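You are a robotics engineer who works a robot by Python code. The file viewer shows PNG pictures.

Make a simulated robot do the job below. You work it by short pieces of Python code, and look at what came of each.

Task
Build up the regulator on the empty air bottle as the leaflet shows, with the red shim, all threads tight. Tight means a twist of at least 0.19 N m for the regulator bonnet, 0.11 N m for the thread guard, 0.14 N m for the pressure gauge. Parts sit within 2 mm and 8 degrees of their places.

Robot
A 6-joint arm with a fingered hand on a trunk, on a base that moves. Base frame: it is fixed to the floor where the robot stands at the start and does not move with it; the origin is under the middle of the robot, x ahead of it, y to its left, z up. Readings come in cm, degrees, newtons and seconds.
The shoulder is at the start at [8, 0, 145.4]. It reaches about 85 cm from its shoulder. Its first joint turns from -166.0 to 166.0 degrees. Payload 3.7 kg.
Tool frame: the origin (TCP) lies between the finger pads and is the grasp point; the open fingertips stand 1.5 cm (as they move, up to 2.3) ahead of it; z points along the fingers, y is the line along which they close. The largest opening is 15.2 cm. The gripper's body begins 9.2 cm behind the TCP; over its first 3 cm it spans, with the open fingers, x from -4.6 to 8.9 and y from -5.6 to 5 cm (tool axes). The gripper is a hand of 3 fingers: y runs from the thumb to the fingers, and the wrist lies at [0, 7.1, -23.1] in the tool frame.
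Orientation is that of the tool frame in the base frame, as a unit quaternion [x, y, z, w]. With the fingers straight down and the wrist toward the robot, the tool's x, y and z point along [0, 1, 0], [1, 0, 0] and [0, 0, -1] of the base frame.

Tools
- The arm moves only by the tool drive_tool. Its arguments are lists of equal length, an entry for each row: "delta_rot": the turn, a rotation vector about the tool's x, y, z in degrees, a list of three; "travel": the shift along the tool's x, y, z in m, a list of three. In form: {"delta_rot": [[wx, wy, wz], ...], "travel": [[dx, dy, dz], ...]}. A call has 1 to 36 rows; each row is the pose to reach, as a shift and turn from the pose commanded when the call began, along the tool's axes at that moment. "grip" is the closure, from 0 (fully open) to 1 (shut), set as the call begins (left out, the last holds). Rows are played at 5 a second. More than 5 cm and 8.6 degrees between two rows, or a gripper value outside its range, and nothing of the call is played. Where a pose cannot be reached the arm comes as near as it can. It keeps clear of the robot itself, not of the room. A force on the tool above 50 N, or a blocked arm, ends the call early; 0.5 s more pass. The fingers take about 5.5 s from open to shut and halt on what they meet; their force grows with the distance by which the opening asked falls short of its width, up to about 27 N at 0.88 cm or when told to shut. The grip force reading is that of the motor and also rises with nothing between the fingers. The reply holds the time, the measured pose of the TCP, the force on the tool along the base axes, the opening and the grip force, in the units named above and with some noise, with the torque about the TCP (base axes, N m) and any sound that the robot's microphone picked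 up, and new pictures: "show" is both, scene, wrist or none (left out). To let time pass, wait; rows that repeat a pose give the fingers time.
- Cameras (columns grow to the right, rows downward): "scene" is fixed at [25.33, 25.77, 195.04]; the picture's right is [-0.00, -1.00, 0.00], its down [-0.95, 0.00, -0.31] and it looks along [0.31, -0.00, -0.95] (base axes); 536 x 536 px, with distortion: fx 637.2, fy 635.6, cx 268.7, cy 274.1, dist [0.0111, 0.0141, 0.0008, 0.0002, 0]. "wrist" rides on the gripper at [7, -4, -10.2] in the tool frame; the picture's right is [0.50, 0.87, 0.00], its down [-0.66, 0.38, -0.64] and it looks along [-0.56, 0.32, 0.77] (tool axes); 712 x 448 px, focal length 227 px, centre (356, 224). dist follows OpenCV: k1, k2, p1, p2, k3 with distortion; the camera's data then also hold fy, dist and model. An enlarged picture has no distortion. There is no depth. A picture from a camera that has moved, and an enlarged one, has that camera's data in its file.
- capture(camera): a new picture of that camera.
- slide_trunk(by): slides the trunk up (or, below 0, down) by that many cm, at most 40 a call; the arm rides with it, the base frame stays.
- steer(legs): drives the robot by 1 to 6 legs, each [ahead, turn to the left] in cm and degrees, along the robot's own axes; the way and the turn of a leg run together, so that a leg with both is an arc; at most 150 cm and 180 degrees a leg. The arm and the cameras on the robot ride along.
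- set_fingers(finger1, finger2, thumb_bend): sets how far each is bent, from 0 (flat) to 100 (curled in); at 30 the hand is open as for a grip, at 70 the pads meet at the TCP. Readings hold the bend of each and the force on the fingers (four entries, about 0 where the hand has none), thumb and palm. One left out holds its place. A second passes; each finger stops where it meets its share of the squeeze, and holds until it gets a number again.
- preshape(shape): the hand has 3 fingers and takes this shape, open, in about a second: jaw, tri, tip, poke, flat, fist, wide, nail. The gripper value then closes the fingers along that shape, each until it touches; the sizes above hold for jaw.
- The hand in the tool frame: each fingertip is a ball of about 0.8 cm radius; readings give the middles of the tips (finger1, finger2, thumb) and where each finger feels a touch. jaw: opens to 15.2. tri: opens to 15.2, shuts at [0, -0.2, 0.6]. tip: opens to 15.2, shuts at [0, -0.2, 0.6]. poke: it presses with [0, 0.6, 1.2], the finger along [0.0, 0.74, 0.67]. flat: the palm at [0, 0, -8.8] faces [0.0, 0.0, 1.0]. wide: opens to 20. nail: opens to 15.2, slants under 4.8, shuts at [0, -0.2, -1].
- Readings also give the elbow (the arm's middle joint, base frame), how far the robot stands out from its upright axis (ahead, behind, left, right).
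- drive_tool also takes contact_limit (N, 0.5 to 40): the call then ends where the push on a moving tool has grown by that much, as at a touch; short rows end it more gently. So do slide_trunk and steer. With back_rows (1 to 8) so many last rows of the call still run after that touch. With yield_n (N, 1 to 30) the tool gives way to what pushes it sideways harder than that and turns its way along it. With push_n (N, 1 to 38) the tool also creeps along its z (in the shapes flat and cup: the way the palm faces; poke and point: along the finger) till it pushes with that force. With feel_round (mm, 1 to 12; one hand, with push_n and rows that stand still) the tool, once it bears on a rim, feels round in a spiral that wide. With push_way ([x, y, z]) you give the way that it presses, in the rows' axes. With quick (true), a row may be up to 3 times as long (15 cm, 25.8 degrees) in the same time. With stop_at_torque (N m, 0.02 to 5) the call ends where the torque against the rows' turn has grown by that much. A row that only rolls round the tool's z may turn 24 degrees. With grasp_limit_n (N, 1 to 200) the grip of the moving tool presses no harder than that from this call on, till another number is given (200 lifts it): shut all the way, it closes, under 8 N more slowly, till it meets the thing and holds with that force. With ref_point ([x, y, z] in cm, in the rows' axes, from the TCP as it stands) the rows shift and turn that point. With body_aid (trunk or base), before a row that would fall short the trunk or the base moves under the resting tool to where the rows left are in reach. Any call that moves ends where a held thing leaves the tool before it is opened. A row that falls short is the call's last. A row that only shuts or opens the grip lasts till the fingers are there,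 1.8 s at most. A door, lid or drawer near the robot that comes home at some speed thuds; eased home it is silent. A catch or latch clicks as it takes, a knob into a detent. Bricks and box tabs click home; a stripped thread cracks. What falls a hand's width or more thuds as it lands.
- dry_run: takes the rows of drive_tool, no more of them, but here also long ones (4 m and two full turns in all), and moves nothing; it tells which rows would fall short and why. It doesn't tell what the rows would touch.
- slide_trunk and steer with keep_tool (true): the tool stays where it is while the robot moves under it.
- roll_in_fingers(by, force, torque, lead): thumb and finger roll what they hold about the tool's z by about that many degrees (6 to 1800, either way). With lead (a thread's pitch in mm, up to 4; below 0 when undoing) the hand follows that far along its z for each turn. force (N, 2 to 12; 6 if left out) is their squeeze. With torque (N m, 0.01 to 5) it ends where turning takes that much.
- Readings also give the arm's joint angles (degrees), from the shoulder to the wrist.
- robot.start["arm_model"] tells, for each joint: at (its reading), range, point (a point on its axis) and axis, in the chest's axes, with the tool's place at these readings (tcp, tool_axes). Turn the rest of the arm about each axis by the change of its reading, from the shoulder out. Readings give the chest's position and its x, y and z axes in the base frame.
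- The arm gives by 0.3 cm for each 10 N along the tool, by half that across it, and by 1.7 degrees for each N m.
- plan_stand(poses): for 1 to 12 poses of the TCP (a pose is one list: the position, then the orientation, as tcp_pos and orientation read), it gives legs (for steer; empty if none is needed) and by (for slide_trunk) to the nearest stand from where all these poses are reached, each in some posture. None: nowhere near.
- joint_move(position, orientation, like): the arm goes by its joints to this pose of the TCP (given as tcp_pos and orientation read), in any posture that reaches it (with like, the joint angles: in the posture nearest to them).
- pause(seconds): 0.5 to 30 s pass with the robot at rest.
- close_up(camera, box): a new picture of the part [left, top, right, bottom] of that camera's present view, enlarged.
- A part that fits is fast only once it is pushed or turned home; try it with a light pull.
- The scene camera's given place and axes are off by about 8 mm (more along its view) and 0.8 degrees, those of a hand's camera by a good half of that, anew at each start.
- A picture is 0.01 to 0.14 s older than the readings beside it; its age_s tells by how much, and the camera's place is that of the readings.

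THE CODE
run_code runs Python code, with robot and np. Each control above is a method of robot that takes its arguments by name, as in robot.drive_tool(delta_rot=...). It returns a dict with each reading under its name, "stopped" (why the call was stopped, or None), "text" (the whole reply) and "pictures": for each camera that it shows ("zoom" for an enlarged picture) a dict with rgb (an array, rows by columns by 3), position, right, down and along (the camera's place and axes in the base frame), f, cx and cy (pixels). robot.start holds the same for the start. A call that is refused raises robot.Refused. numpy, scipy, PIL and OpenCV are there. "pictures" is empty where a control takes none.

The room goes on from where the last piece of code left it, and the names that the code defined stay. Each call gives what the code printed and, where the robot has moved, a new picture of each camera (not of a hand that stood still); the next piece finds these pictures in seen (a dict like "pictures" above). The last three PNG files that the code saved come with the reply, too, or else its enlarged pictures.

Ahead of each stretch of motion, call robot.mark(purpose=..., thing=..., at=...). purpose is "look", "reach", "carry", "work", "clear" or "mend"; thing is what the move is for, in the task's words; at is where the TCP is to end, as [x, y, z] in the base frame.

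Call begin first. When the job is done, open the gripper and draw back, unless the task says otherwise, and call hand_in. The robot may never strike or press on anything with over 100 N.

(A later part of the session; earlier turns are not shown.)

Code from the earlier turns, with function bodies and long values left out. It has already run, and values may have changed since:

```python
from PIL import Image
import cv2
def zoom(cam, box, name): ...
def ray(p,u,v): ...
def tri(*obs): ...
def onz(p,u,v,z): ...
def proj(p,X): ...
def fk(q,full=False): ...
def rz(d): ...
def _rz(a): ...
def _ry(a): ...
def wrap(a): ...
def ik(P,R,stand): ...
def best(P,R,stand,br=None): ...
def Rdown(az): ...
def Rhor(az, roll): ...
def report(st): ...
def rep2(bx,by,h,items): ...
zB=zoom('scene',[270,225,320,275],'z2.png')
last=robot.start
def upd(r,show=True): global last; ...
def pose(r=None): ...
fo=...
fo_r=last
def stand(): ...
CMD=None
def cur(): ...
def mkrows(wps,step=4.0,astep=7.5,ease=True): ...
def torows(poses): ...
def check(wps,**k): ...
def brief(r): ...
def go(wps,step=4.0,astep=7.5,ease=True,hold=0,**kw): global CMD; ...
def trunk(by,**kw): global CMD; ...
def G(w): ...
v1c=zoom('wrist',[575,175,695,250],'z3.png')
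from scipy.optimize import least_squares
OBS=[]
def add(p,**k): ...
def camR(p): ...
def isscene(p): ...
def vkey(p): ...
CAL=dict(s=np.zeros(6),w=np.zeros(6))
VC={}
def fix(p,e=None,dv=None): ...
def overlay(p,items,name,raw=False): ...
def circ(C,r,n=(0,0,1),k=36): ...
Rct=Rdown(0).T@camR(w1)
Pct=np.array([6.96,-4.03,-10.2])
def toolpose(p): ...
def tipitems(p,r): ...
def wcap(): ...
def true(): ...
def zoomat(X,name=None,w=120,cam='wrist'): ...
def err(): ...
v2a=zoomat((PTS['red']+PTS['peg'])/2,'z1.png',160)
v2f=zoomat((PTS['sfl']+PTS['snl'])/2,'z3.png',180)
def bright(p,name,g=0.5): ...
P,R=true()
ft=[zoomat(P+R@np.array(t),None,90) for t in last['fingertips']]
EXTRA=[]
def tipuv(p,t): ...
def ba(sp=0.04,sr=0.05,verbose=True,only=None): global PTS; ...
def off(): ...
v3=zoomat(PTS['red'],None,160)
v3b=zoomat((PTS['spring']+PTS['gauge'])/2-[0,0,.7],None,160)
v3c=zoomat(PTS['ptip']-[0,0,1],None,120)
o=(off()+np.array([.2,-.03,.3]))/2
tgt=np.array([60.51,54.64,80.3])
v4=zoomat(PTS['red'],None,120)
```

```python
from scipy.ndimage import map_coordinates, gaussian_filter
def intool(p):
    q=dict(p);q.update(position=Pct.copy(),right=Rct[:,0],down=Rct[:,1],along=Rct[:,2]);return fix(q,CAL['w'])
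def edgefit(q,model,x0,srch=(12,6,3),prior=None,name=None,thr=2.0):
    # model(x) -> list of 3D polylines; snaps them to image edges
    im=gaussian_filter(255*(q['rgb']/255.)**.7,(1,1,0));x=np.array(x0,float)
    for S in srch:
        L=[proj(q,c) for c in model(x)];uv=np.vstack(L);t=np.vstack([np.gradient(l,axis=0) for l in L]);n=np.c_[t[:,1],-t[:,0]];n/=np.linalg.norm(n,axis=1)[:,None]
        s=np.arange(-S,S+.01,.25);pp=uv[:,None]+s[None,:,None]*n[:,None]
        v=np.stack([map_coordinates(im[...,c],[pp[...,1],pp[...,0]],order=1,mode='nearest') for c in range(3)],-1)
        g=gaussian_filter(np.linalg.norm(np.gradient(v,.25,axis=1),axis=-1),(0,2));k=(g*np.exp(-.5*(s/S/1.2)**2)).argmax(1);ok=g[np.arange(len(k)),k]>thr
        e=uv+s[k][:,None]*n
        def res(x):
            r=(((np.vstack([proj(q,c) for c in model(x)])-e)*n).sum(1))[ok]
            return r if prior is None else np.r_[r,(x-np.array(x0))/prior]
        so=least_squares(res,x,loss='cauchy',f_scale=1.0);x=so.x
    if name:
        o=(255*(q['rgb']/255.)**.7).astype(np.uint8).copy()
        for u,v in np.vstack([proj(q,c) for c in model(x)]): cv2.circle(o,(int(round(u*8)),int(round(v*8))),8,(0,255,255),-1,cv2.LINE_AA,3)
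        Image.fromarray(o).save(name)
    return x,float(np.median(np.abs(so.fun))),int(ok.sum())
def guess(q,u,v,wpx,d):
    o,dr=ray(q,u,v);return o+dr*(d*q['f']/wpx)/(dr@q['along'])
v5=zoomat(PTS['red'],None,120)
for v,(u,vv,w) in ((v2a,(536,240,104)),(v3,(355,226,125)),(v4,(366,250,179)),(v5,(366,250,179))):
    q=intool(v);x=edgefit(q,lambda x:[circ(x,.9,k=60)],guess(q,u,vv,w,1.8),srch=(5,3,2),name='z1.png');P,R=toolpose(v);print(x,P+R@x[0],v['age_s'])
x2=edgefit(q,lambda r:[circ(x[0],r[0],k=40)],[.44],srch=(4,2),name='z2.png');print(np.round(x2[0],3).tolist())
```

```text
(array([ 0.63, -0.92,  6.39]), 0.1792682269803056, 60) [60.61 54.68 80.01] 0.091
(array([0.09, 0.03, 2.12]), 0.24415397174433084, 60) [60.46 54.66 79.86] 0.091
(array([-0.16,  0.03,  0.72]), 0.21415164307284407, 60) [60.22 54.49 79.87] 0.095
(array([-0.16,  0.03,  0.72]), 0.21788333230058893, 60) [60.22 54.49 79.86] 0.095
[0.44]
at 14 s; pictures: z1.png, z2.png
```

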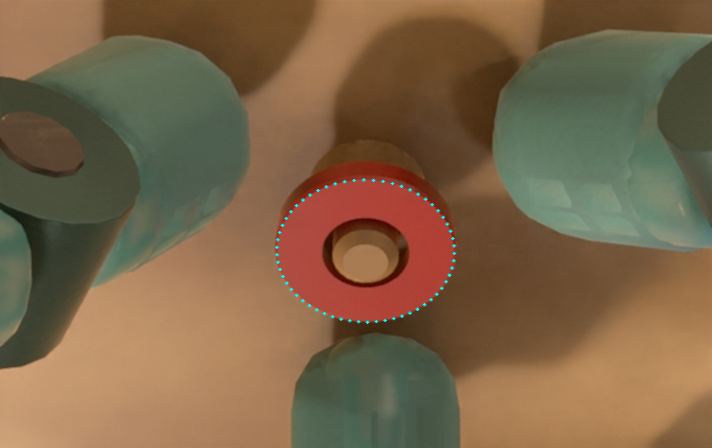

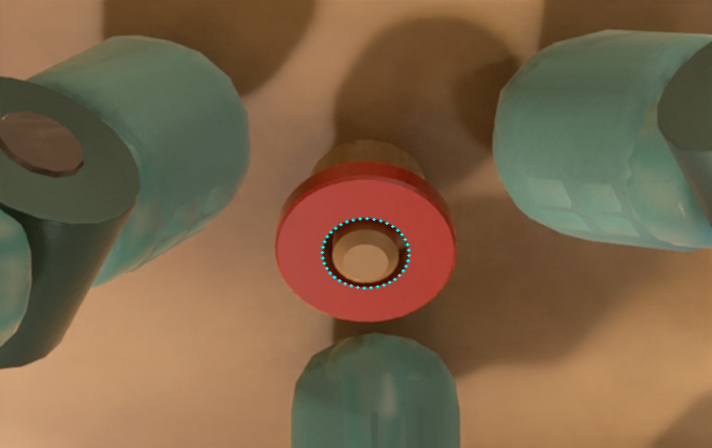

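```python
def stay(n=1,**kw):
    global CMD
    r=robot.drive_tool(delta_rot=[[0,0,0]]*n,travel=[[0,0,0]]*n,**kw);upd(r,False);brief(r)
    if r['stopped'] or 'push_n' in kw or 'yield_n' in kw: CMD=None
    return r
CMD=(np.array([*(tgt-o)[:2],80.2]),Rdown(255))
stay(1,grip=1,grasp_limit_n=6)
v6=zoomat(PTS['red'],None,120);print(edgefit(intool(v6),lambda x:[circ(x,.9,k=60)],x[0],srch=(12,5,3),name='z1.png'))
```

```text
t 14.9 P [60.46 54.57 80.25] z [-0.002, 0.002, -1.0] az 254.9 F [0.0, 1.3, 0.8] T [0.02, -0.02, -0.02] w 1.53 gf 5.8 ff [5.1, 5.0, 0.0, 0.1, 6.6, 0.0] tips [[1.33, 0.78, 0.51], [-1.29, 0.66, 0.55], [0.04, -1.41, 0.58]] q [-16.0, 53.3, 0.0, 43.4, 20.7, -61.9, 147.0] chest 121.5 stopped None
  > mean force: [-0.16, 0.48, 1.94]
  > touch: [[0.9, 0.38, 0.61], [-0.75, 0.49, 0.6], [-0.01, -0.93, 0.72]]
  > joints allow a turn about the tool's z of: [20.0, -20.0]
(array([-0.06,  0.1 ,  0.65]), 0.4588041628234215, 45)
at 15 s; pictures: scene, wrist, z1.png
```

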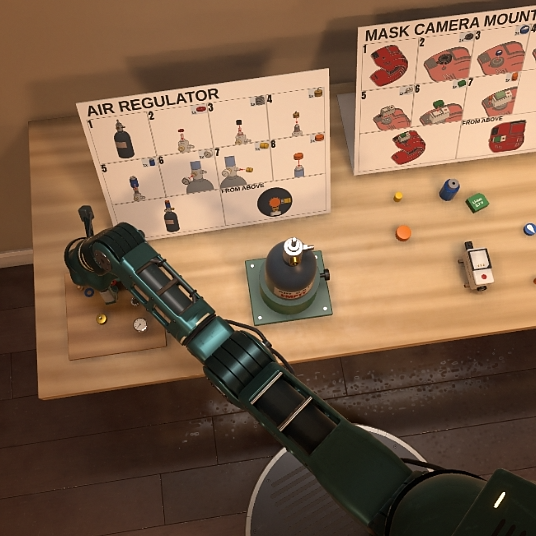

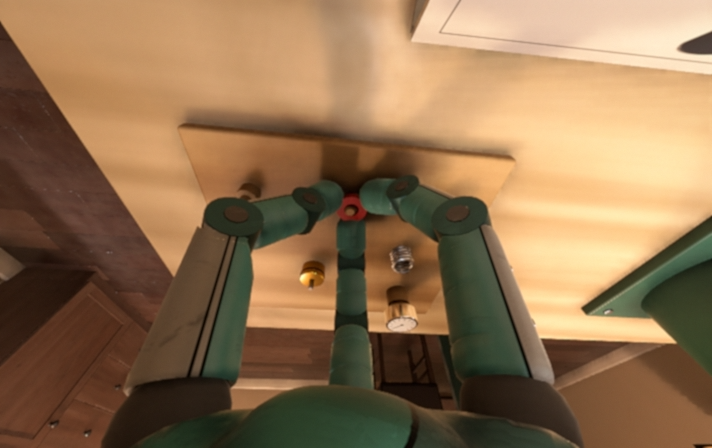

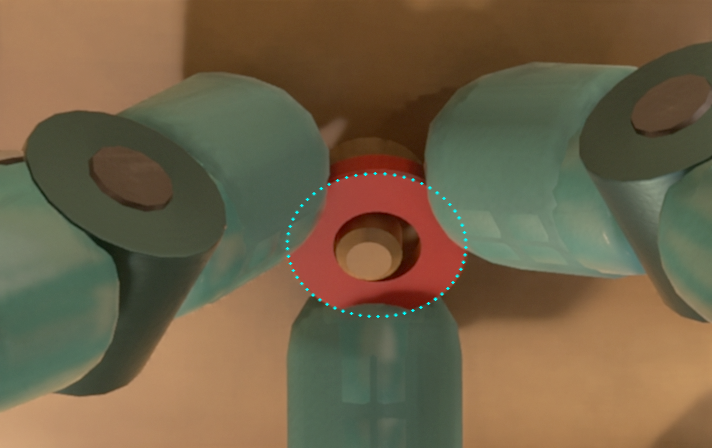

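```python
robot.mark(purpose='carry',thing='red shim',at=[60.3,21.1,103.1])
go([(CMD[0]+[0,0,1.6],CMD[1])],step=0.8,ease=False)
assert last['grip_force']>3 and last['width']>1.2
trunk(26)
assert last['grip_force']>3 and last['width']>1.2
OFF=np.array([.2,-.03,.2]);AZ=232
wps=[(PTS['stem']+[0,0,2.6]-OFF,Rdown(AZ))]
check(wps);go(wps,step=3.5);err()
P,R=true();v7=zoomat(P+R@[0,0,1.8],None,120);bright(v7,'z1.png',.7)
```

```text
t 15.8 P [60.49 54.52 81.73] z [-0.002, 0.002, -1.0] az 254.9 F [-0.1, -0.1, 0.3] T [0.0, 0.02, 0.03] w 1.52 gf 5.8 ff [5.2, 4.9, 0.0, 0.0, 5.4, 0.1] tips [[1.33, 0.78, 0.51], [-1.31, 0.7, 0.48], [0.04, -1.41, 0.58]] q [-16.0, 53.2, 0.0, 46.9, 20.0, -65.2, 148.4] chest 121.5 stopped None
  > touch: [[0.88, 0.45, 0.61], [-0.82, 0.41, 0.68], [-0.04, -0.84, 0.56]]
  > joints allow a turn about the tool's z of: [20.0, -30.0]
t 19.7 P [ 60.45  54.5  107.77] z [-0.002, 0.002, -1.0] az 254.9 F [0.2, 0.2, 0.2] T [0.04, 0.02, 0.03] w 1.46 gf 6.2 ff [5.2, 4.4, 0.1, 0.0, 5.4, 0.1] tips [[1.31, 0.8, 0.62], [-1.3, 0.79, 0.6], [0.04, -1.41, 0.58]] q [-16.0, 53.1, 0.0, 46.8, 20.1, -65.1, 148.3] chest 147.46 stopped None
  > touch: [[0.9, 0.42, 0.64], [-0.83, 0.47, 0.62], [-0.07, -0.76, 0.52]]
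10 rows; margins [21, 19, 18, 17, 17, 18, 18, 20, 20, 19]
every row is in reach
fingertips at the last pose, as now bent (base frame): [[60.7, 19.5, 106.3], [58.7, 21.1, 106.3], [61.0, 22.1, 106.3]]
t 22.6 P [ 60.14  20.91 106.92] z [0.006, 0.004, -1.0] az 232.1 F [0.3, 0.3, 0.2] T [0.02, 0.01, 0.0] w 1.3 gf 5.9 ff [5.4, 5.0, 0.0, 0.1, 5.7, 0.0] tips [[1.31, 0.8, 0.62], [-1.32, 0.71, 0.62], [0.04, -1.41, 0.58]] q [17.8, 18.4, 0.0, 110.6, 24.6, -95.4, 150.0] chest 147.47 stopped None
  > touch: [[0.91, 0.4, 0.66], [-0.79, 0.41, 0.65], [0.0, -0.78, 0.65]]
  > joints allow a turn about the tool's z of: [20.0, -40.0]
true [ 60.04  20.89 106.98] z [0.0039, 0.0046, -1.0] ('minus cmd', array([-0.04, -0.22,  0.21]), array([ 0.26, -0.23,  0.23]))
at 23 s; pictures: scene, wrist, z1.png
```

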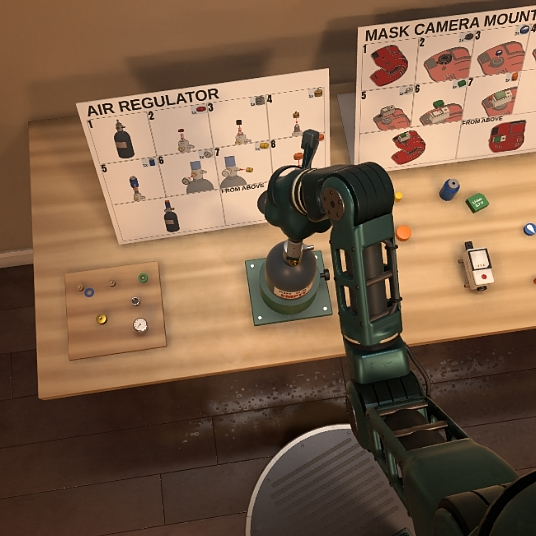

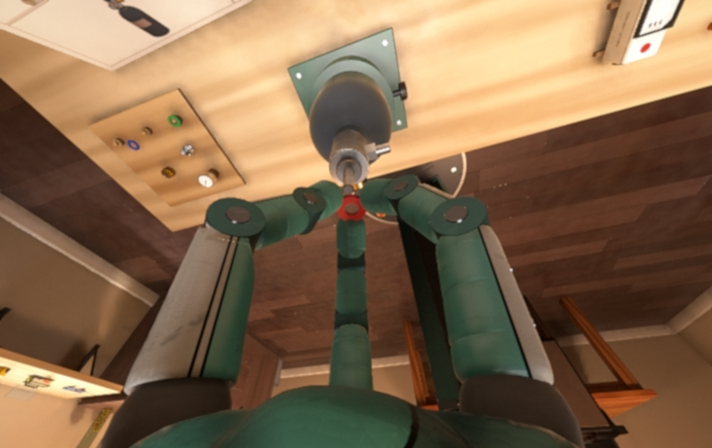

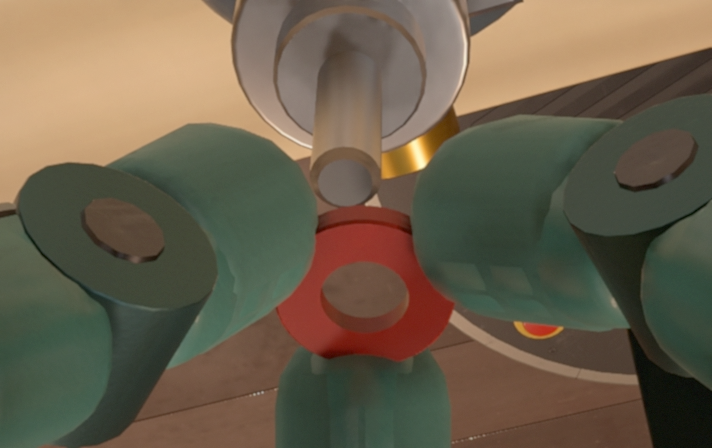

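```python
r7=last
v7a=zoomat(PTS['stem']+[0.3,-0.6,-3],None,120);bright(v7a,'z1.png',.7)
v7b=zoomat([60.3,21,79],'z2.png',200)
v7c=zoomat([56.5,53,80],'z3.png',160)
print(edgefit(intool(v7),lambda x:[circ(x,.9,k=60),circ(x,.44,k=40)],[-.06,.1,.65],srch=(5,3,2)))
```

```text
(array([-0.  ,  0.07,  0.61]), 0.29148074425153303, 78)
at 23 s; pictures: z1.png, z2.png, z3.png
```

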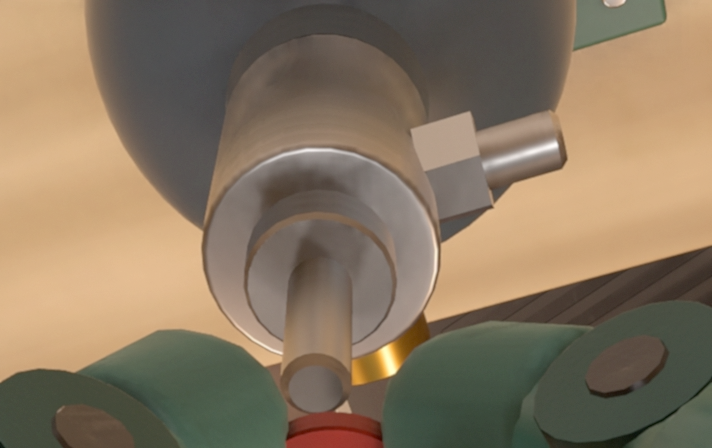

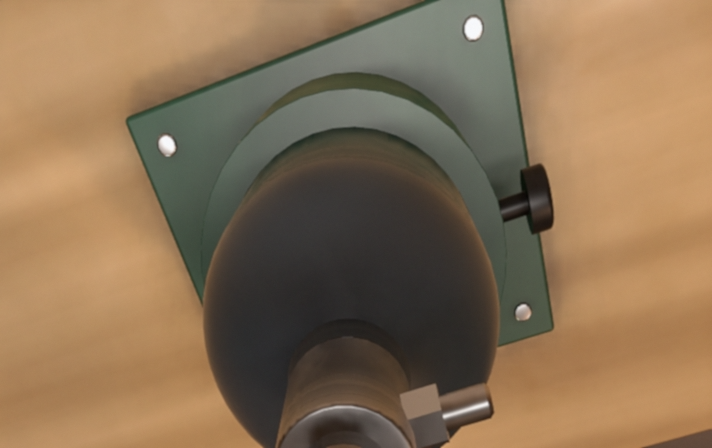

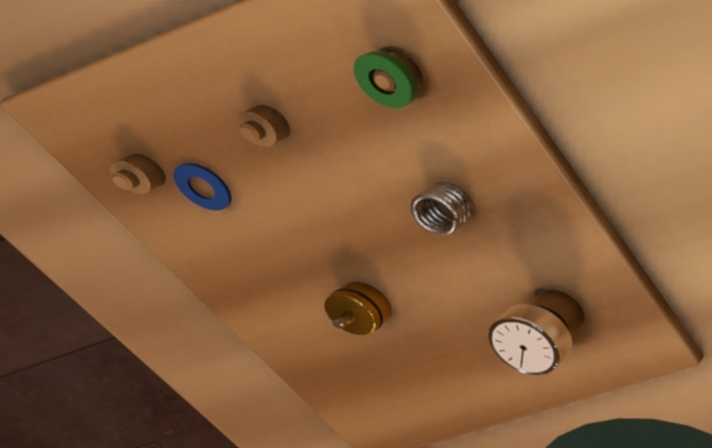

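```python
add(v7a,stem=(316,389),hex1=(481,156),hex2=(492,206),hex0=(470.5,112))
add(zB,hex1=(394,210),hex2=(402,254),hex0=(388,203))
add(v7b,sfl=(166.5,145.5),sfr=(473,28),snr=(523,312.5))
add(v7c,gauge=(523,347.5),ptip=(335.5,324.5),blue=(202,187),peg=(121,181.5),red=(248.5,132),green=(381,81.5),spring=(435,215))
add(v3b,gauge=(365,382),spring=(367,127));add(v3c,ptip=(346,289));add(v3,red=(355,233));add(v4,red=(365,262))
ba(sp=0.1,sr=0.12)
def valve(x,h=(2.5,3.3),r=(.3,.98,1.48),n=np.array([0,0,1.])):
    return [circ(x[:3],r[0],n,30),circ(x[:3]-n*h[0],r[1],n,60),circ(x[:3]-n*h[1],r[2],n,80)]
for v,nm in ((v7a,'z1.png'),(v1c,'z2.png'),(zB,'z3.png')):
    q=fix(v,None,VC.get(vkey(v)));print(edgefit(q,lambda y:valve(PTS['stem'],y[:2],y[2:]),[2.5,3.3,.3,1.0,1.5],srch=(12,6,3),name=nm))
q=fix(v7a,None,VC[vkey(v7a)]);qt=intool(v7a)
def w2t(v,X):
    q=fix(v,None,VC.get(vkey(v)));qt=intool(v);return qt['position']+camR(qt)@camR(q).T@(X-q['position'])
print('stem in tool',w2t(v7a,PTS['stem']),'peg in tool at grasp',w2t(v4,PTS['red']))
```

```text
scene [ 0.7  -0.03 -0.2   0.06  0.06 -0.78] [0.25 0.27 0.26 0.13 0.12 0.12]
wrist [ 0.27 -0.02  0.03 -0.46  0.32  0.41] [0.03 0.05 0.1  0.11 0.1  0.11]
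rms 0.406218921729374 extra [ 0.26 -0.1  -2.63  0.34  0.25 -0.25  0.81 -0.12]
[]
[  2.8   57.49 108.98] [-0.01  0.    0.04 -0.01 -0.07 -0.02]
[ 18.17  51.73 108.9 ] [ 0.05  0.04  0.1  -0.02 -0.05  0.01]
[ 67.46  56.03 120.59] [-0.02 -0.04 -0.02  0.02 -0.02 -0.04]
[67.51 56.04 96.61] [-0.17 -0.04 -0.03 -0.08  0.01  0.09]
[ 67.97  19.77 117.21] [ 0.04  0.02 -0.01  0.03 -0.04 -0.04]
[68.16 56.58 90.77] [ 0.12  0.09 -0.1   0.03 -0.05 -0.01]
[68.16 56.84 92.17] [-0.03 -0.05  0.02 -0.01  0.03 -0.02]
blue [58.63 58.82 79.06] [0.08 0.06 0.11]
bon [ 80.4  -10.74  83.08] [0.18 0.18 0.21]
gauge [51.81 48.16 82.02] [0.07 0.05 0.1 ]
green [61.36 48.68 80.14] [0.07 0.06 0.1 ]
hex0 [61.21 18.97 99.65] [0.08 0.08 0.11]
hex1 [ 60.86  18.91 100.28] [0.08 0.08 0.11]
hex2 [ 60.16  18.81 100.29] [0.08 0.08 0.11]
org [71.42 -1.29 79.7 ] [0.14 0.14 0.19]
peg [59.5  60.51 80.12] [0.08 0.07 0.11]
ptip [53.31 55.85 80.88] [0.08 0.06 0.1 ]
red [60.44 54.6  80.01] [0.07 0.06 0.1 ]
sfl [64.34 28.06 79.24] [0.08 0.07 0.11]
sfr [66.27 15.81 79.25] [0.1  0.09 0.13]
snl [54.06 26.45 79.26] [0.08 0.07 0.12]
snr [56.01 14.2  79.27] [0.09 0.09 0.12]
spring [56.71 49.8  80.15] [0.07 0.06 0.1 ]
stem [ 60.19  21.09 104.38] [0.08 0.08 0.1 ]
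tfl [62.41 63.95 78.8 ] [0.09 0.08 0.12]
tfr [65.23 46.33 78.66] [0.08 0.07 0.15]
tnl [45.75 61.3  78.8 ] [0.09 0.07 0.11]
(array([2.45, 3.1 , 0.3 , 0.96, 1.48]), 0.45605271661056596, 161)
(array([2.41, 3.09, 0.41, 0.97, 1.52]), 0.701952435095634, 163)
(array([2.47, 3.21, 0.3 , 0.9 , 1.47]), 0.25254007141720847, 165)
stem in tool [-0.02 -0.17  2.59] peg in tool at grasp [-0.08 -0.01  0.46]
at 23 s; pictures: z1.png, z2.png, z3.png
```

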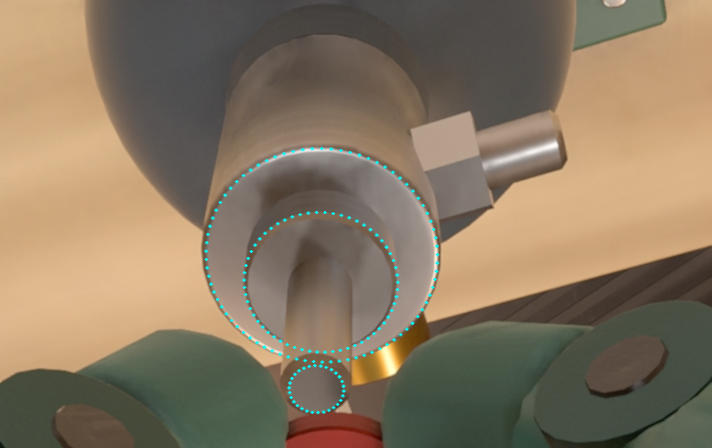

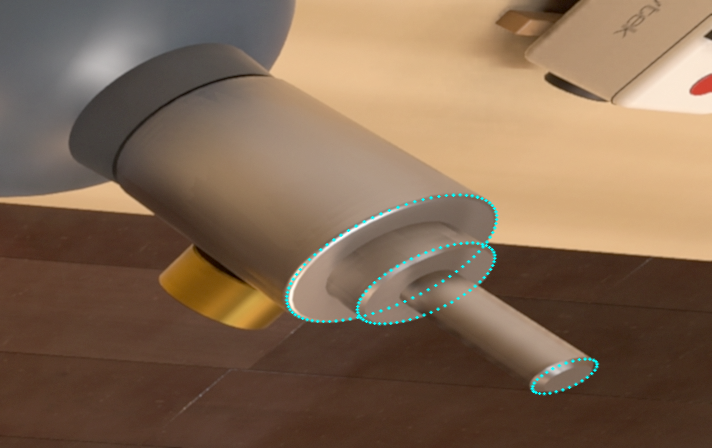

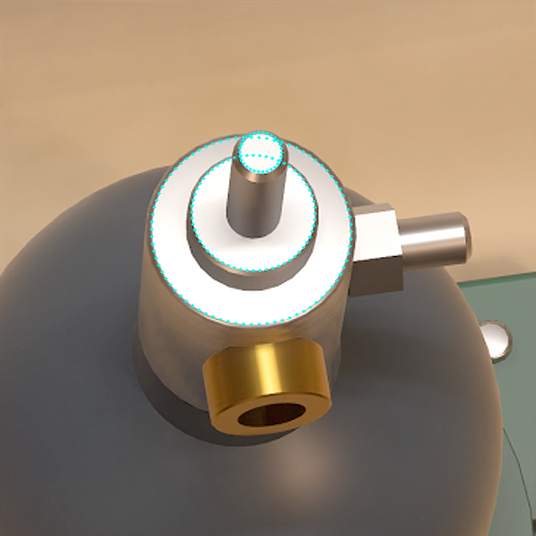

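```python
def arc(C,r,n,dirv,half,k=40):
    n=np.array(n,float);a=np.array(dirv,float);a-=n*(a@n);a/=np.linalg.norm(a);b=np.cross(n,a);t=np.radians(np.linspace(-half,half,k))
    return np.array(C)+r*(np.outer(np.cos(t),a)+np.outer(np.sin(t),b))
def sides(C0,C1,r,cam,k=12):
    C0=np.array(C0,float);C1=np.array(C1,float);n=(C1-C0)/np.linalg.norm(C1-C0);a=cam-C0;a=a-n*(a@n);d=np.linalg.norm(a);a/=d;b=np.cross(n,a);c=r/d;s=np.sqrt(1-c*c)
    return [np.linspace(C0,C1,k)+r*(c*a+sg*s*b) for sg in (1,-1)]
def bodymodel(x,n):
    return [arc(x-n*3.1,1.48,n,Pct,110,60),arc(x-n*2.45,.96,n,Pct,100,40)]+sides(x-n*3.4,x-n*6,1.52,Pct)
def stemfit(v,x0,name=None,srch=(6,3,2)):
    n=toolpose(v)[1].T@[0,0,1.];return edgefit(intool(v),lambda x:bodymodel(x,n),x0,srch=srch,name=name)
print(stemfit(v7a,[-.02,-.17,2.59],srch=(3,2)))
def rel(d,**k): 
    P,R=cur();return go([(P+R@np.array(d,float),R)],**k)
rel([-.05,-.22,1.25],step=0.7,ease=False);err()
v8=zoomat(PTS['stem']+[0,0,-1.9],None,130);print(stemfit(v8,[0.03,0.05,1.34],'z1.png'))
P,R=true();v8b=zoomat(P+R@[0,0,1],None,100);print(edgefit(intool(v8b),lambda x:[circ(x,.9,k=60),circ(x,.44,k=40)],[0,.07,.61],srch=(5,3,2),name='z2.png'))
```

```text
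(array([-0.01, -0.18,  2.57]), 0.3396650168716616, 120)
t 23.5 P [ 60.2   21.13 105.66] z [0.003, 0.001, -1.0] az 232.1 F [-0.4, -0.4, -0.4] T [0.0, 0.0, -0.02] w 1.38 gf 6.1 ff [5.0, 4.5, 0.0, 0.1, 5.2, 0.0] tips [[1.36, 0.82, 0.45], [-1.29, 0.78, 0.54], [0.04, -1.41, 0.58]] q [17.5, 17.5, 0.0, 108.9, 24.2, -93.0, 149.1] chest 147.47 stopped None
  > touch: [[0.88, 0.35, 0.62], [-0.76, 0.35, 0.57], [-0.03, -0.83, 0.63]]
  > joints allow a turn about the tool's z of: [20.0, -50.0]
true [ 60.08  21.16 105.69] z [0.0039, 0.0027, -1.0] ('minus cmd', array([-0.1 , -0.16,  0.17]), array([ 0.15, -0.23,  0.33]))
(array([ 0.08, -0.02,  1.3 ]), 0.3770547082099154, 116)
(array([-0.04,  0.1 ,  0.62]), 0.29033301746069196, 80)
at 24 s; pictures: scene, wrist, z1.png, z2.png
```

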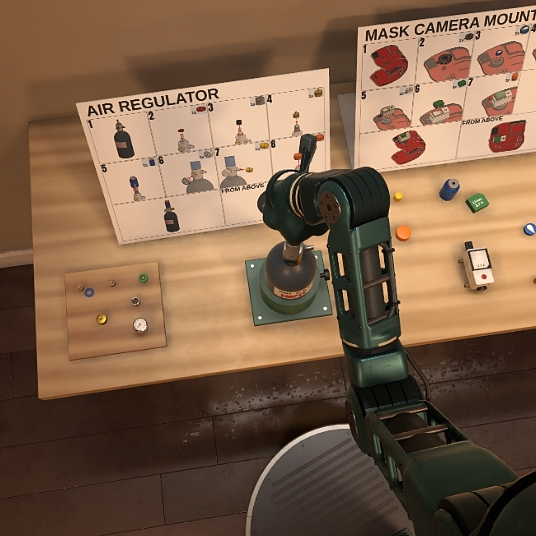

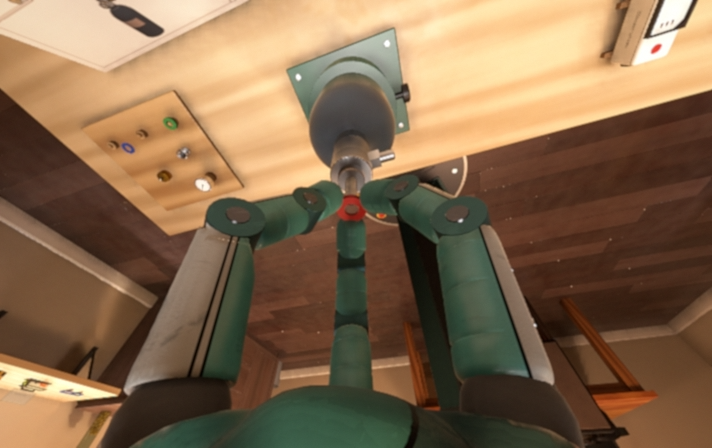

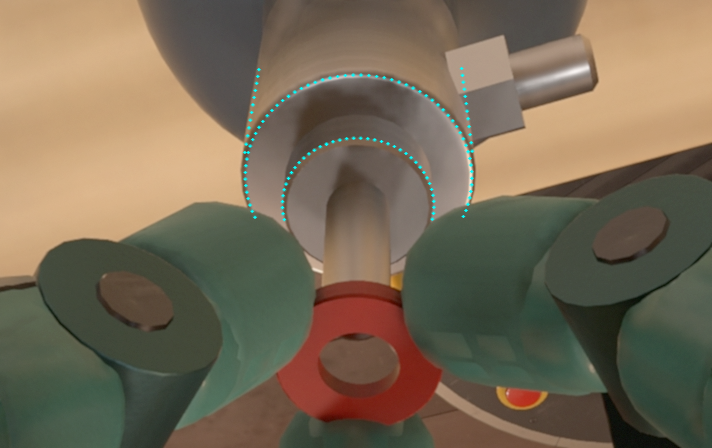

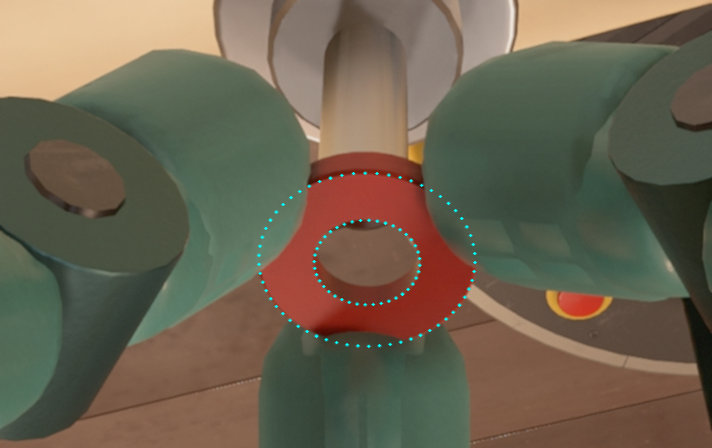

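```python
P,R=cur();TOPXY=(P+R@[.05,-.07,0])[:2].copy();ZC8=P[2]
go([(P+R@[.05,-.07,.25],R),(P+R@[.05,-.07,2.7],R)],step=0.25,ease=False,contact_limit=2.5);err()
P,R=true();v9=zoomat(P+R@[0,0,1],None,130);bright(v9,'z1.png',.7)
```

```text
t 25.1 P [ 60.38  21.17 104.76] z [0.003, 0.001, -1.0] az 232.1 F [0.7, 0.3, -0.2] T [-0.01, -0.05, 0.04] w 1.31 gf 6.6 ff [1.9, 2.7, 0.0, 0.0, 1.6, 0.0] tips [[0.98, 0.47, 0.35], [-0.97, 0.59, 0.5], [0.07, -0.87, 0.43]] q [17.5, 17.1, 0.0, 107.5, 24.2, -91.3, 148.4] chest 147.47 stopped stopped in row 5: the force on the tool changed by as much as was asked; the commanded pose now lies on the row's line, as far along as the tool got
  > touch: [[0.31, 0.29, 0.59], [-0.49, 0.31, 0.56], [-0.08, -0.32, 0.57]]
  > joints allow a turn about the tool's z of: [20.0, -50.0]
  > stopped in row 5: the force on the tool changed by as much as was asked; the commanded pose now lies on the row's line, as far along as the tool got
true [ 60.29  21.32 104.99] z [0.0019, 0.0033, -1.0]
at 25 s; pictures: scene, wrist, z1.png
```

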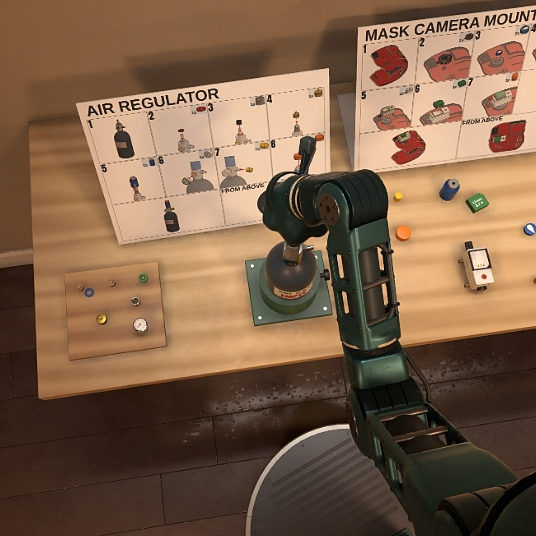

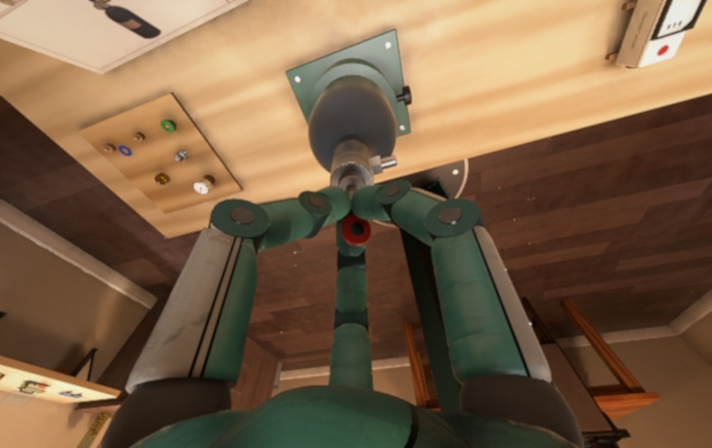

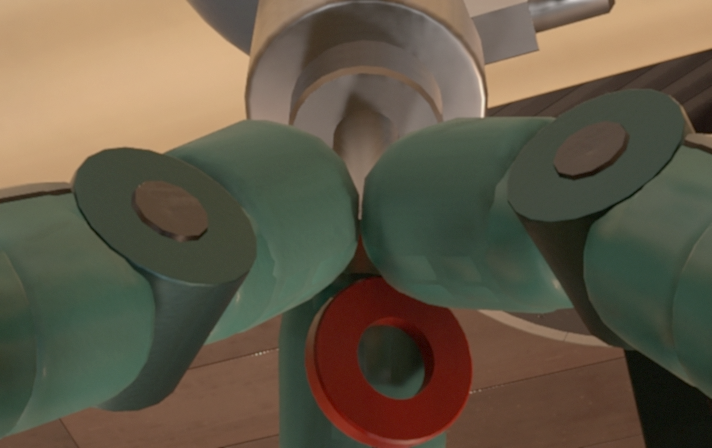

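```python
P,R=true();v10=zoomat(P+R@[0,0,-.5],None,100);bright(v10,'z1.png',.55)
v10b=zoomat(PTS['stem']+[0,0,-2.5],None,130);print(stemfit(v10b,[0.03,0.05,.5],'z2.png',srch=(10,6,3,2)))
s10=zoomat(PTS['stem'],'z3.png',60,'scene')
```

```text
(array([ 0.1 , -0.  ,  0.27]), 0.4858671312320594, 103)
at 25 s; pictures: z1.png, z2.png, z3.png
```

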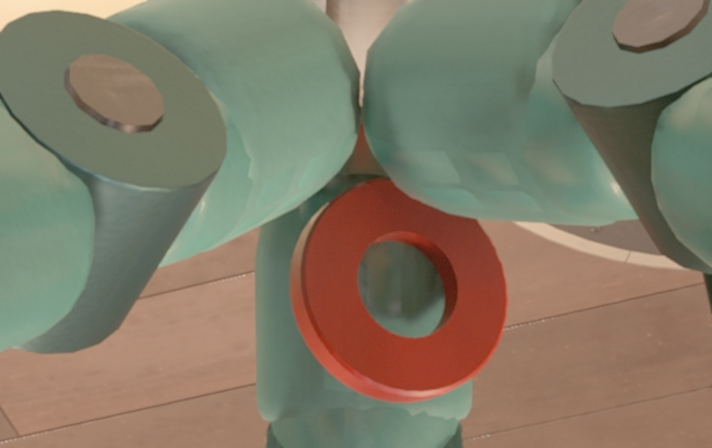

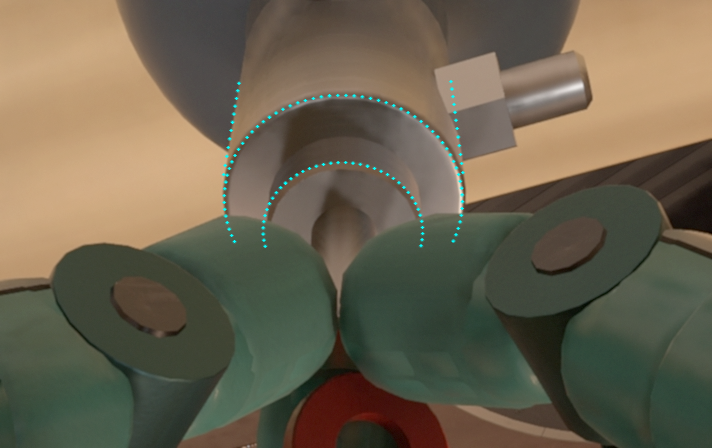

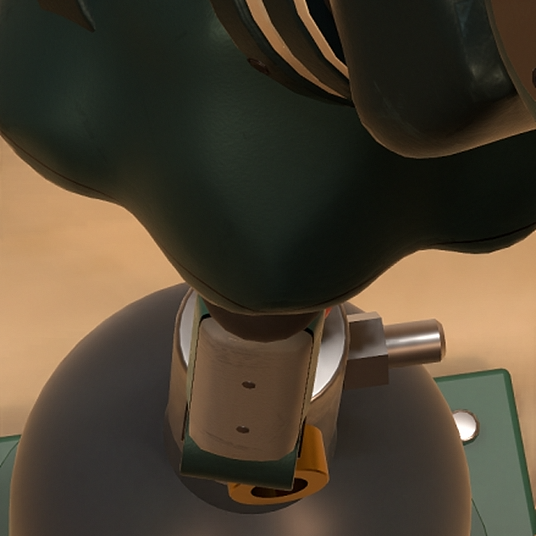

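```python
def nrm(a,b): v=np.array([a,b,-1.]);return v/np.linalg.norm(v)
q=intool(v10);g=guess(q,404,285,212,1.8)
sx=edgefit(q,lambda x:[circ(x[:3],.9,nrm(*x[3:]),60),circ(x[:3],.44,nrm(*x[3:]),40)],[*g,.85,-.05],srch=(8,5,3,2),name='z1.png');print(sx)
TT=[last['touch']]
for i in range(3):
    r=robot.pause(seconds=0.5);upd(r,False);TT.append(r.get('touch'));print(r['tcp_pos'],true()[0],r['finger forces'],r['fingertips'],r.get('touch'),r['width'],r['bend'])
try: print(np.mean(TT,axis=(0,1)))
except Exception as e: print(TT)
v11=zoomat(PTS['stem']+[0,0,-2.5],None,120);print(stemfit(v11,[0.03,0.05,.35],'z2.png',srch=(4,3,2)))
P,R=true();v10=zoomat(P+R@[0,0,-.5],None,100);bright(v10,'z3.png',.55)
```

```text
(array([-0.41,  0.68, -0.37,  1.88, -0.17]), 0.5784648401357774, 94)
[60.38, 21.25, 105.02] [ 60.33  21.21 105.  ] [0.9, 2.1, 0.0, 0.0, 0.7, 0.0] [[0.92, 0.56, 0.45], [-0.99, 0.58, 0.38], [-0.03, -0.99, 0.52]] [[0.25, 0.2, 0.65], [-0.37, 0.32, 0.73], [-0.08, -0.29, 0.76]] 1.04 [70.0, 70.0, 68.0]
[60.37, 21.25, 105.04] [ 60.32  21.21 105.01] [2.6, 4.7, 0.0, 0.0, 2.4, 0.1] [[0.71, 0.47, 0.46], [-0.88, 0.53, 0.51], [-0.04, -0.88, 0.43]] [[0.24, 0.2, 0.67], [-0.39, 0.26, 0.74], [-0.12, -0.29, 0.79]] 0.92 [70.0, 70.0, 68.0]
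[60.37, 21.25, 105.03] [ 60.32  21.21 105.01] [2.6, 4.8, 0.0, 0.1, 2.6, 0.0] [[0.71, 0.47, 0.46], [-0.88, 0.53, 0.51], [0.01, -0.84, 0.47]] [[0.3, 0.22, 0.71], [-0.43, 0.3, 0.76], [-0.01, -0.31, 0.76]] 0.99 [70.0, 70.0, 68.0]
[-0.07  0.07  0.69]
(array([ 0.19, -0.03,  0.09]), 0.9126182277825197, 99)
at 27 s; pictures: scene, wrist, z1.png, z2.png, z3.png
```

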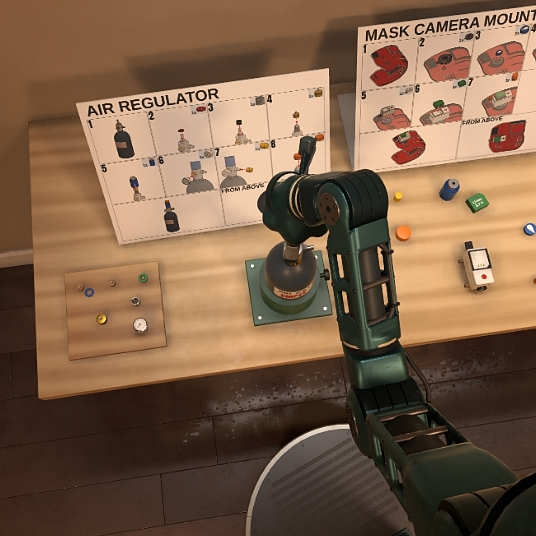

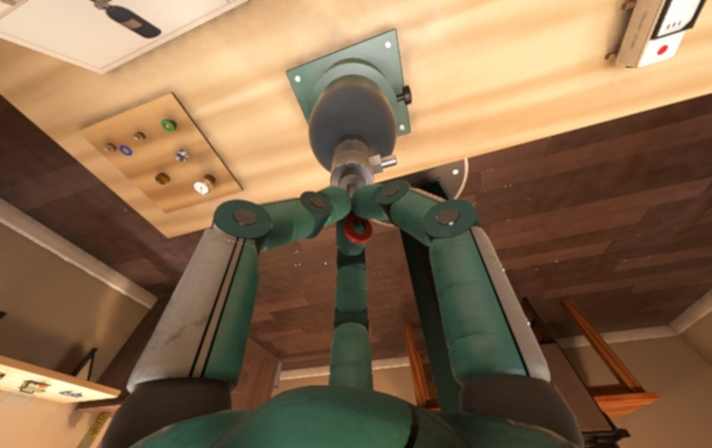

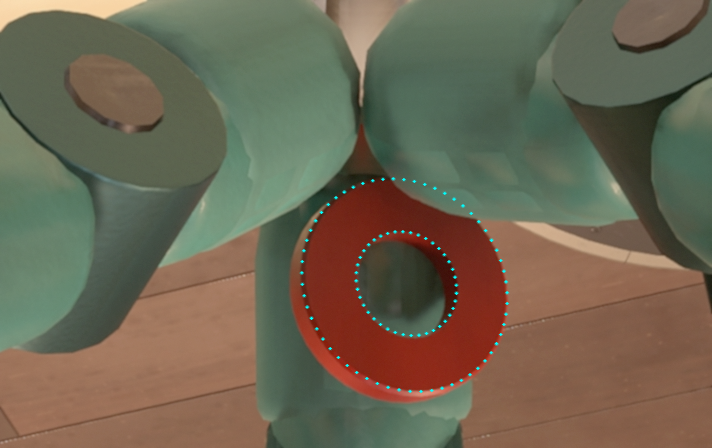

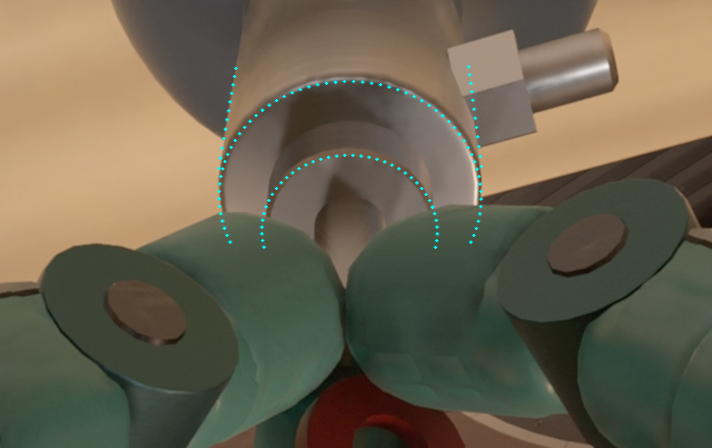

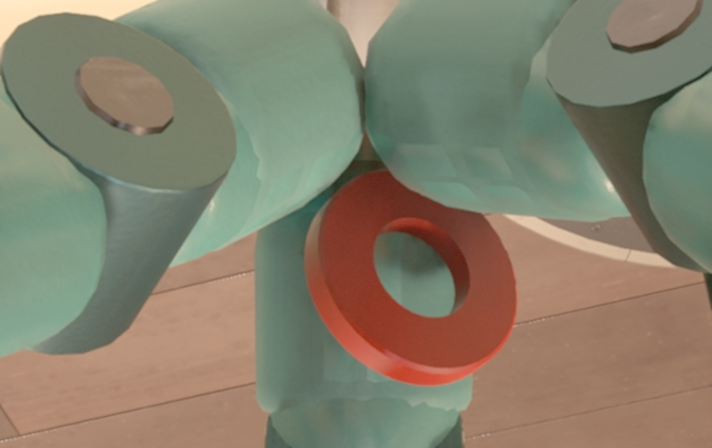

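```python
q=intool(v10)
print(edgefit(q,lambda x:[circ(x[:3],.9,nrm(*x[3:]),60),circ(x[:3],.44,nrm(*x[3:]),40)],[*guess(q,420,268,216,1.8),2.6,-.1],srch=(8,5,3,2),name='z1.png'))
print(stemfit(v11,[-.07,.07,.62],'z2.png',srch=(4,3,2)))
REF=dict(w=v11,s=zoomat(PTS['stem'],None,90,'scene'),t=np.array([-.07,.07,.62]))
def mosaic():
    return [robot.close_up(camera='wrist',box=b)['pictures']['zoom'] for b in ([70,100,250,213],[270,20,450,133],[530,0,710,113])]
REF['m']=mosaic()
robot.mark(purpose='mend',thing='red shim',at=[61,38,80])
CMD=(np.array([*TOPXY,104.85]),Rdown(AZ))
rel([0,0,-2.4],step=0.4)
P,R=true();v=zoomat(P+R@[0,0,.5],None,120);bright(v,'z3.png',.55)
```

```text
(array([-0.2 ,  0.69, -0.36,  3.24, -0.12]), 0.6338732300597756, 92)
(array([0.  , 0.02, 0.52]), 0.8776537238976223, 102)
t 28.4 P [ 60.41  21.18 106.35] z [0.003, 0.001, -1.0] az 232.1 F [-0.1, -0.3, 0.6] T [0.0, 0.02, 0.03] w 0.01 gf 0.2 ff [0.1, 0.0, 0.1, 0.0, 0.0, 0.1] tips [[0.79, 0.52, 0.63], [-0.81, 0.41, 0.73], [0.06, -0.78, 0.64]] q [17.5, 18.2, 0.0, 109.3, 24.3, -93.9, 149.5] chest 147.38 stopped stopped in row 5: the held thing left the tool; the commanded pose is now the measured one
  > joints allow a turn about the tool's z of: [20.0, -50.0]
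  > heard: thud, thud
  > stopped in row 5: the held thing left the tool; the commanded pose is now the measured one
at 29 s; pictures: scene, wrist, z1.png, z2.png, z3.png
```

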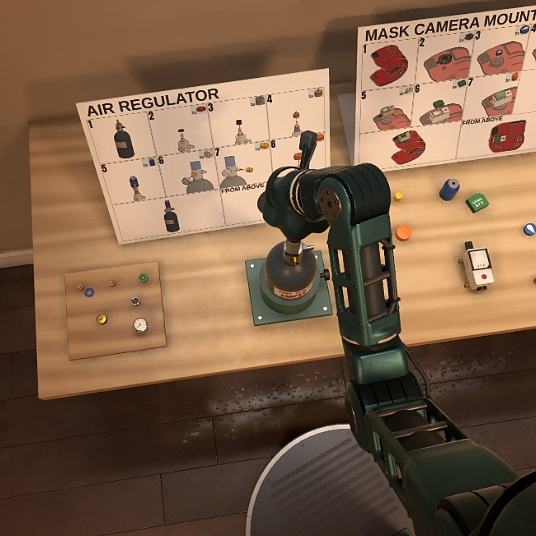

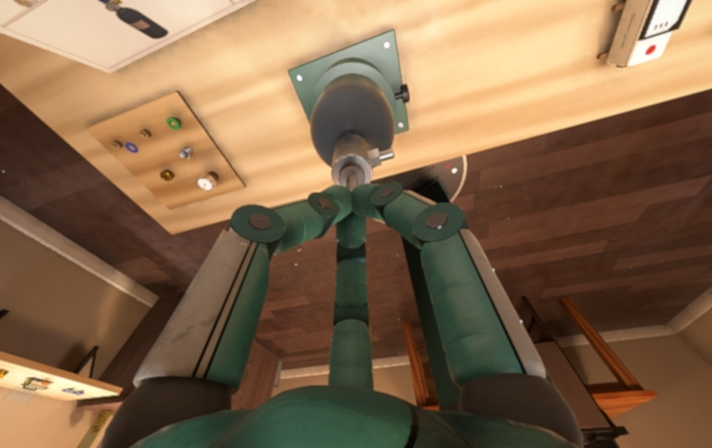

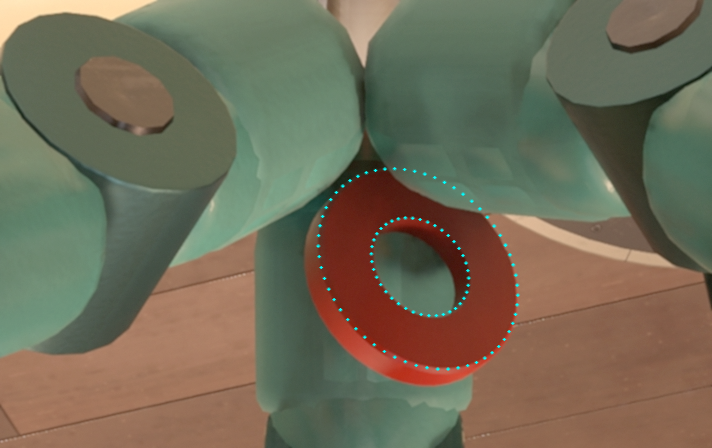

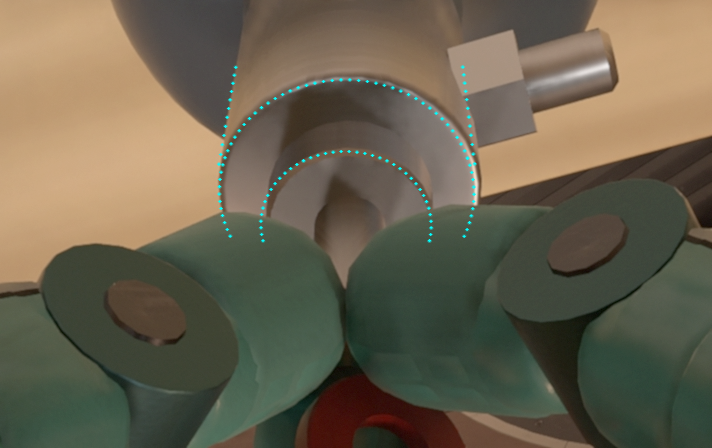

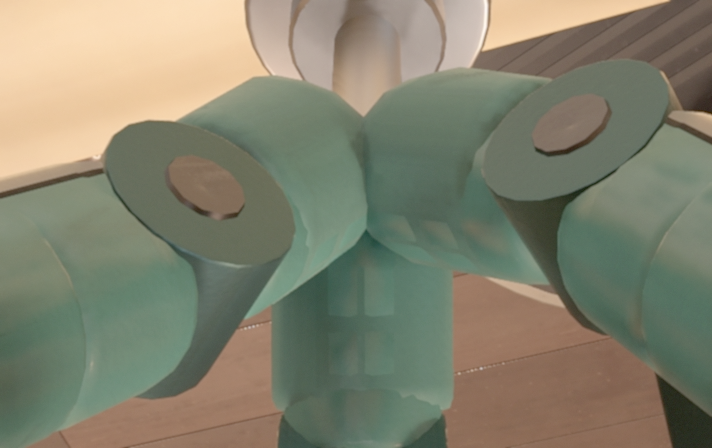

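```python
def redsearch(cam,w):
    W,H=(712,448) if cam=='wrist' else (536,536);h=int(w*H/W);out=[]
    for x in np.linspace(0,W-w,int(np.ceil(W/w))+0):
        for y in np.linspace(0,H-h,int(np.ceil(H/h))+0):
            z=robot.close_up(camera=cam,box=[int(x),int(y),int(x+w),int(y+h)])['pictures']['zoom']
            im=cv2.GaussianBlur(z['rgb'],(0,0),1).astype(float);m=((im[...,0]>2.6*im[...,1])&(im[...,0]>2.6*im[...,2])&(im[...,0]>45)&(im[...,1]<im[...,2]*1.7+6)).astype(np.uint8)
            n,l,st,c=cv2.connectedComponentsWithStats(m)
            for i in range(1,n):
                if st[i,4]>=8: out.append((z,c[i],st[i,4]));print(cam,np.array([x,y])+c[i]*w/W,st[i,4],im[l==i].mean(0),'table',onz(fix(z),*c[i],78.2),'floor',onz(fix(z),*c[i],0))
    return out
A=redsearch('scene',180);B=redsearch('wrist',180)
bright(zoom('scene',[200,290,446,536],'z1.png'),'z1.png',.6);bright(zoom('wrist',[340,90,580,240],'z2.png'),'z2.png',.6);
```

```text
scene [179.07 130.01] 13 [93.54 33.38 27.77] table [94.22 43.77 78.2 ] floor [140.26  56.26   0.  ]
scene [135.09 188.32] 11 [164.73  50.64  37.64] table [80.81 51.91 78.2 ] floor [117.9   69.85   0.  ]
scene [200.98 108.56] 211 [113.18  35.34  29.81] table [99.42 39.54 78.2 ] floor [148.94  49.21   0.  ]
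scene [296.52 121.76] 12 [178.33  55.58  42.17] table [96.54 19.43 78.2 ] floor [144.14  15.66   0.  ]
scene [239.82 129.91] 12 [178.83  54.67  43.  ] table [94.44 31.24 78.2 ] floor [140.64  35.36   0.  ]
scene [179.37 130.19] 12 [97.   34.58 29.58] table [94.2  43.81 78.2 ] floor [140.23  56.33   0.  ]
scene [182.53 130.06] 14 [95.86 34.43 29.5 ] table [94.24 43.15 78.2 ] floor [140.3   55.23   0.  ]
scene [182.42 138.22] 12 [150.75  44.58  36.33] table [92.32 43.07 78.2 ] floor [137.11  55.1    0.  ]
scene [191.81 175.9 ] 9 [157.44  48.44  37.56] table [83.73 40.72 78.2 ] floor [122.77  51.17   0.  ]
scene [303.75 292.7 ] 13 [125.85  40.08  22.62] table [59.3  18.12 78.2 ] floor [82.01 13.48  0.  ]
scene [282.25 295.8 ] 9 [125.11  38.67  22.78] table [58.63 22.24 78.2 ] floor [80.9  20.35  0.  ]
scene [296.75 295.16] 8 [125.12  40.12  23.5 ] table [58.79 19.46 78.2 ] floor [81.17 15.72  0.  ]
scene [287.25 296.27] 16 [129.12  37.56  20.31] table [58.55 21.28 78.2 ] floor [80.76 18.75  0.  ]
scene [290.76 296.58] 9 [134.33  39.78  22.33] table [58.49 20.61 78.2 ] floor [80.67 17.63  0.  ]
scene [393.56  48.72] 322 [126.73  34.49  27.57] table [114.94  -1.66  78.2 ] floor [174.83 -19.52   0.  ]
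scene [389.38  59.53] 3373 [123.48  34.79  27.39] table [112.14  -0.62  78.2 ] floor [170.17 -17.78   0.  ]
scene [497.14  59.08] 14 [165.07  52.86  41.07] table [112.61 -24.05  78.2 ] floor [170.94 -56.86  -0.  ]
scene [443.15  66.09] 16 [166.44  50.75  40.31] table [110.64 -12.17  78.2 ] floor [167.67 -37.06   0.  ]
scene [385.28  77.11] 1974 [125.26  35.98  28.21] table [107.68   0.47  78.2 ] floor [162.72 -15.96   0.  ]
scene [401.1   70.99] 13 [102.38  36.46  29.77] table [109.27  -3.01  78.2 ] floor [165.37 -21.77  -0.  ]
scene [373.85  77.82] 116 [122.89  36.86  29.1 ] table [107.47   2.94  78.2 ] floor [162.37 -11.85   0.  ]
scene [489.24 102.97] 8 [165.12  52.25  41.75] table [101.61 -21.29  78.2 ] floor [152.59 -52.26   0.  ]
scene [437.83 109.96] 9 [173.89  55.67  42.78] table [ 99.75 -10.26  78.2 ] floor [149.5  -33.86   0.  ]
scene [386.1  115.71] 11 [163.36  51.73  40.27] table [98.21  0.72 78.2 ] floor [146.93 -15.54   0.  ]
scene [505.42 129.9 ] 1333 [136.93  40.93  33.06] table [ 95.18 -24.06  78.2 ] floor [141.87 -56.88   0.  ]
scene [517.56 128.13] 816 [141.01  40.45  32.83] table [ 95.64 -26.64  78.2 ] floor [142.63 -61.19   0.  ]
scene [413.41 133.36] 194 [154.    44.27  34.26] table [94.1  -4.78 78.2 ] floor [140.06 -24.72   0.  ]
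scene [493.   136.42] 85 [131.09  43.56  35.14] table [ 93.61 -21.31  78.2 ] floor [139.25 -52.3   -0.  ]
scene [413.55 137.1 ] 29 [133.66  48.93  37.79] table [93.22 -4.76 78.2 ] floor [138.6  -24.68   0.  ]
scene [504.24 144.79] 1962 [135.48  41.56  33.1 ] table [ 91.68 -23.45  78.2 ] floor [136.03 -55.87   0.  ]
scene [411.42 144.51] 1596 [149.21  43.96  33.89] table [91.48 -4.21 78.2 ] floor [135.7  -23.78   0.  ]
scene [404.77 156.96] 1399 [151.53  44.61  34.11] table [88.58 -2.68 78.2 ] floor [130.86 -21.22   0.  ]
scene [394.66 157.58] 83 [148.76  46.28  34.95] table [88.41 -0.59 78.2 ] floor [130.58 -17.74   0.  ]
scene [484.03 276.45] 120 [189.91  57.8   48.5 ] table [ 63.   -16.64  78.2 ] floor [ 88.19 -44.51   0.  ]
wrist [650.77  49.88] 853 [175.55  41.45  30.68] table [ 60.81 -19.65  78.2 ] floor [ 45.59 -99.92   0.  ]
at 29 s; pictures: z1.png, z2.png
```

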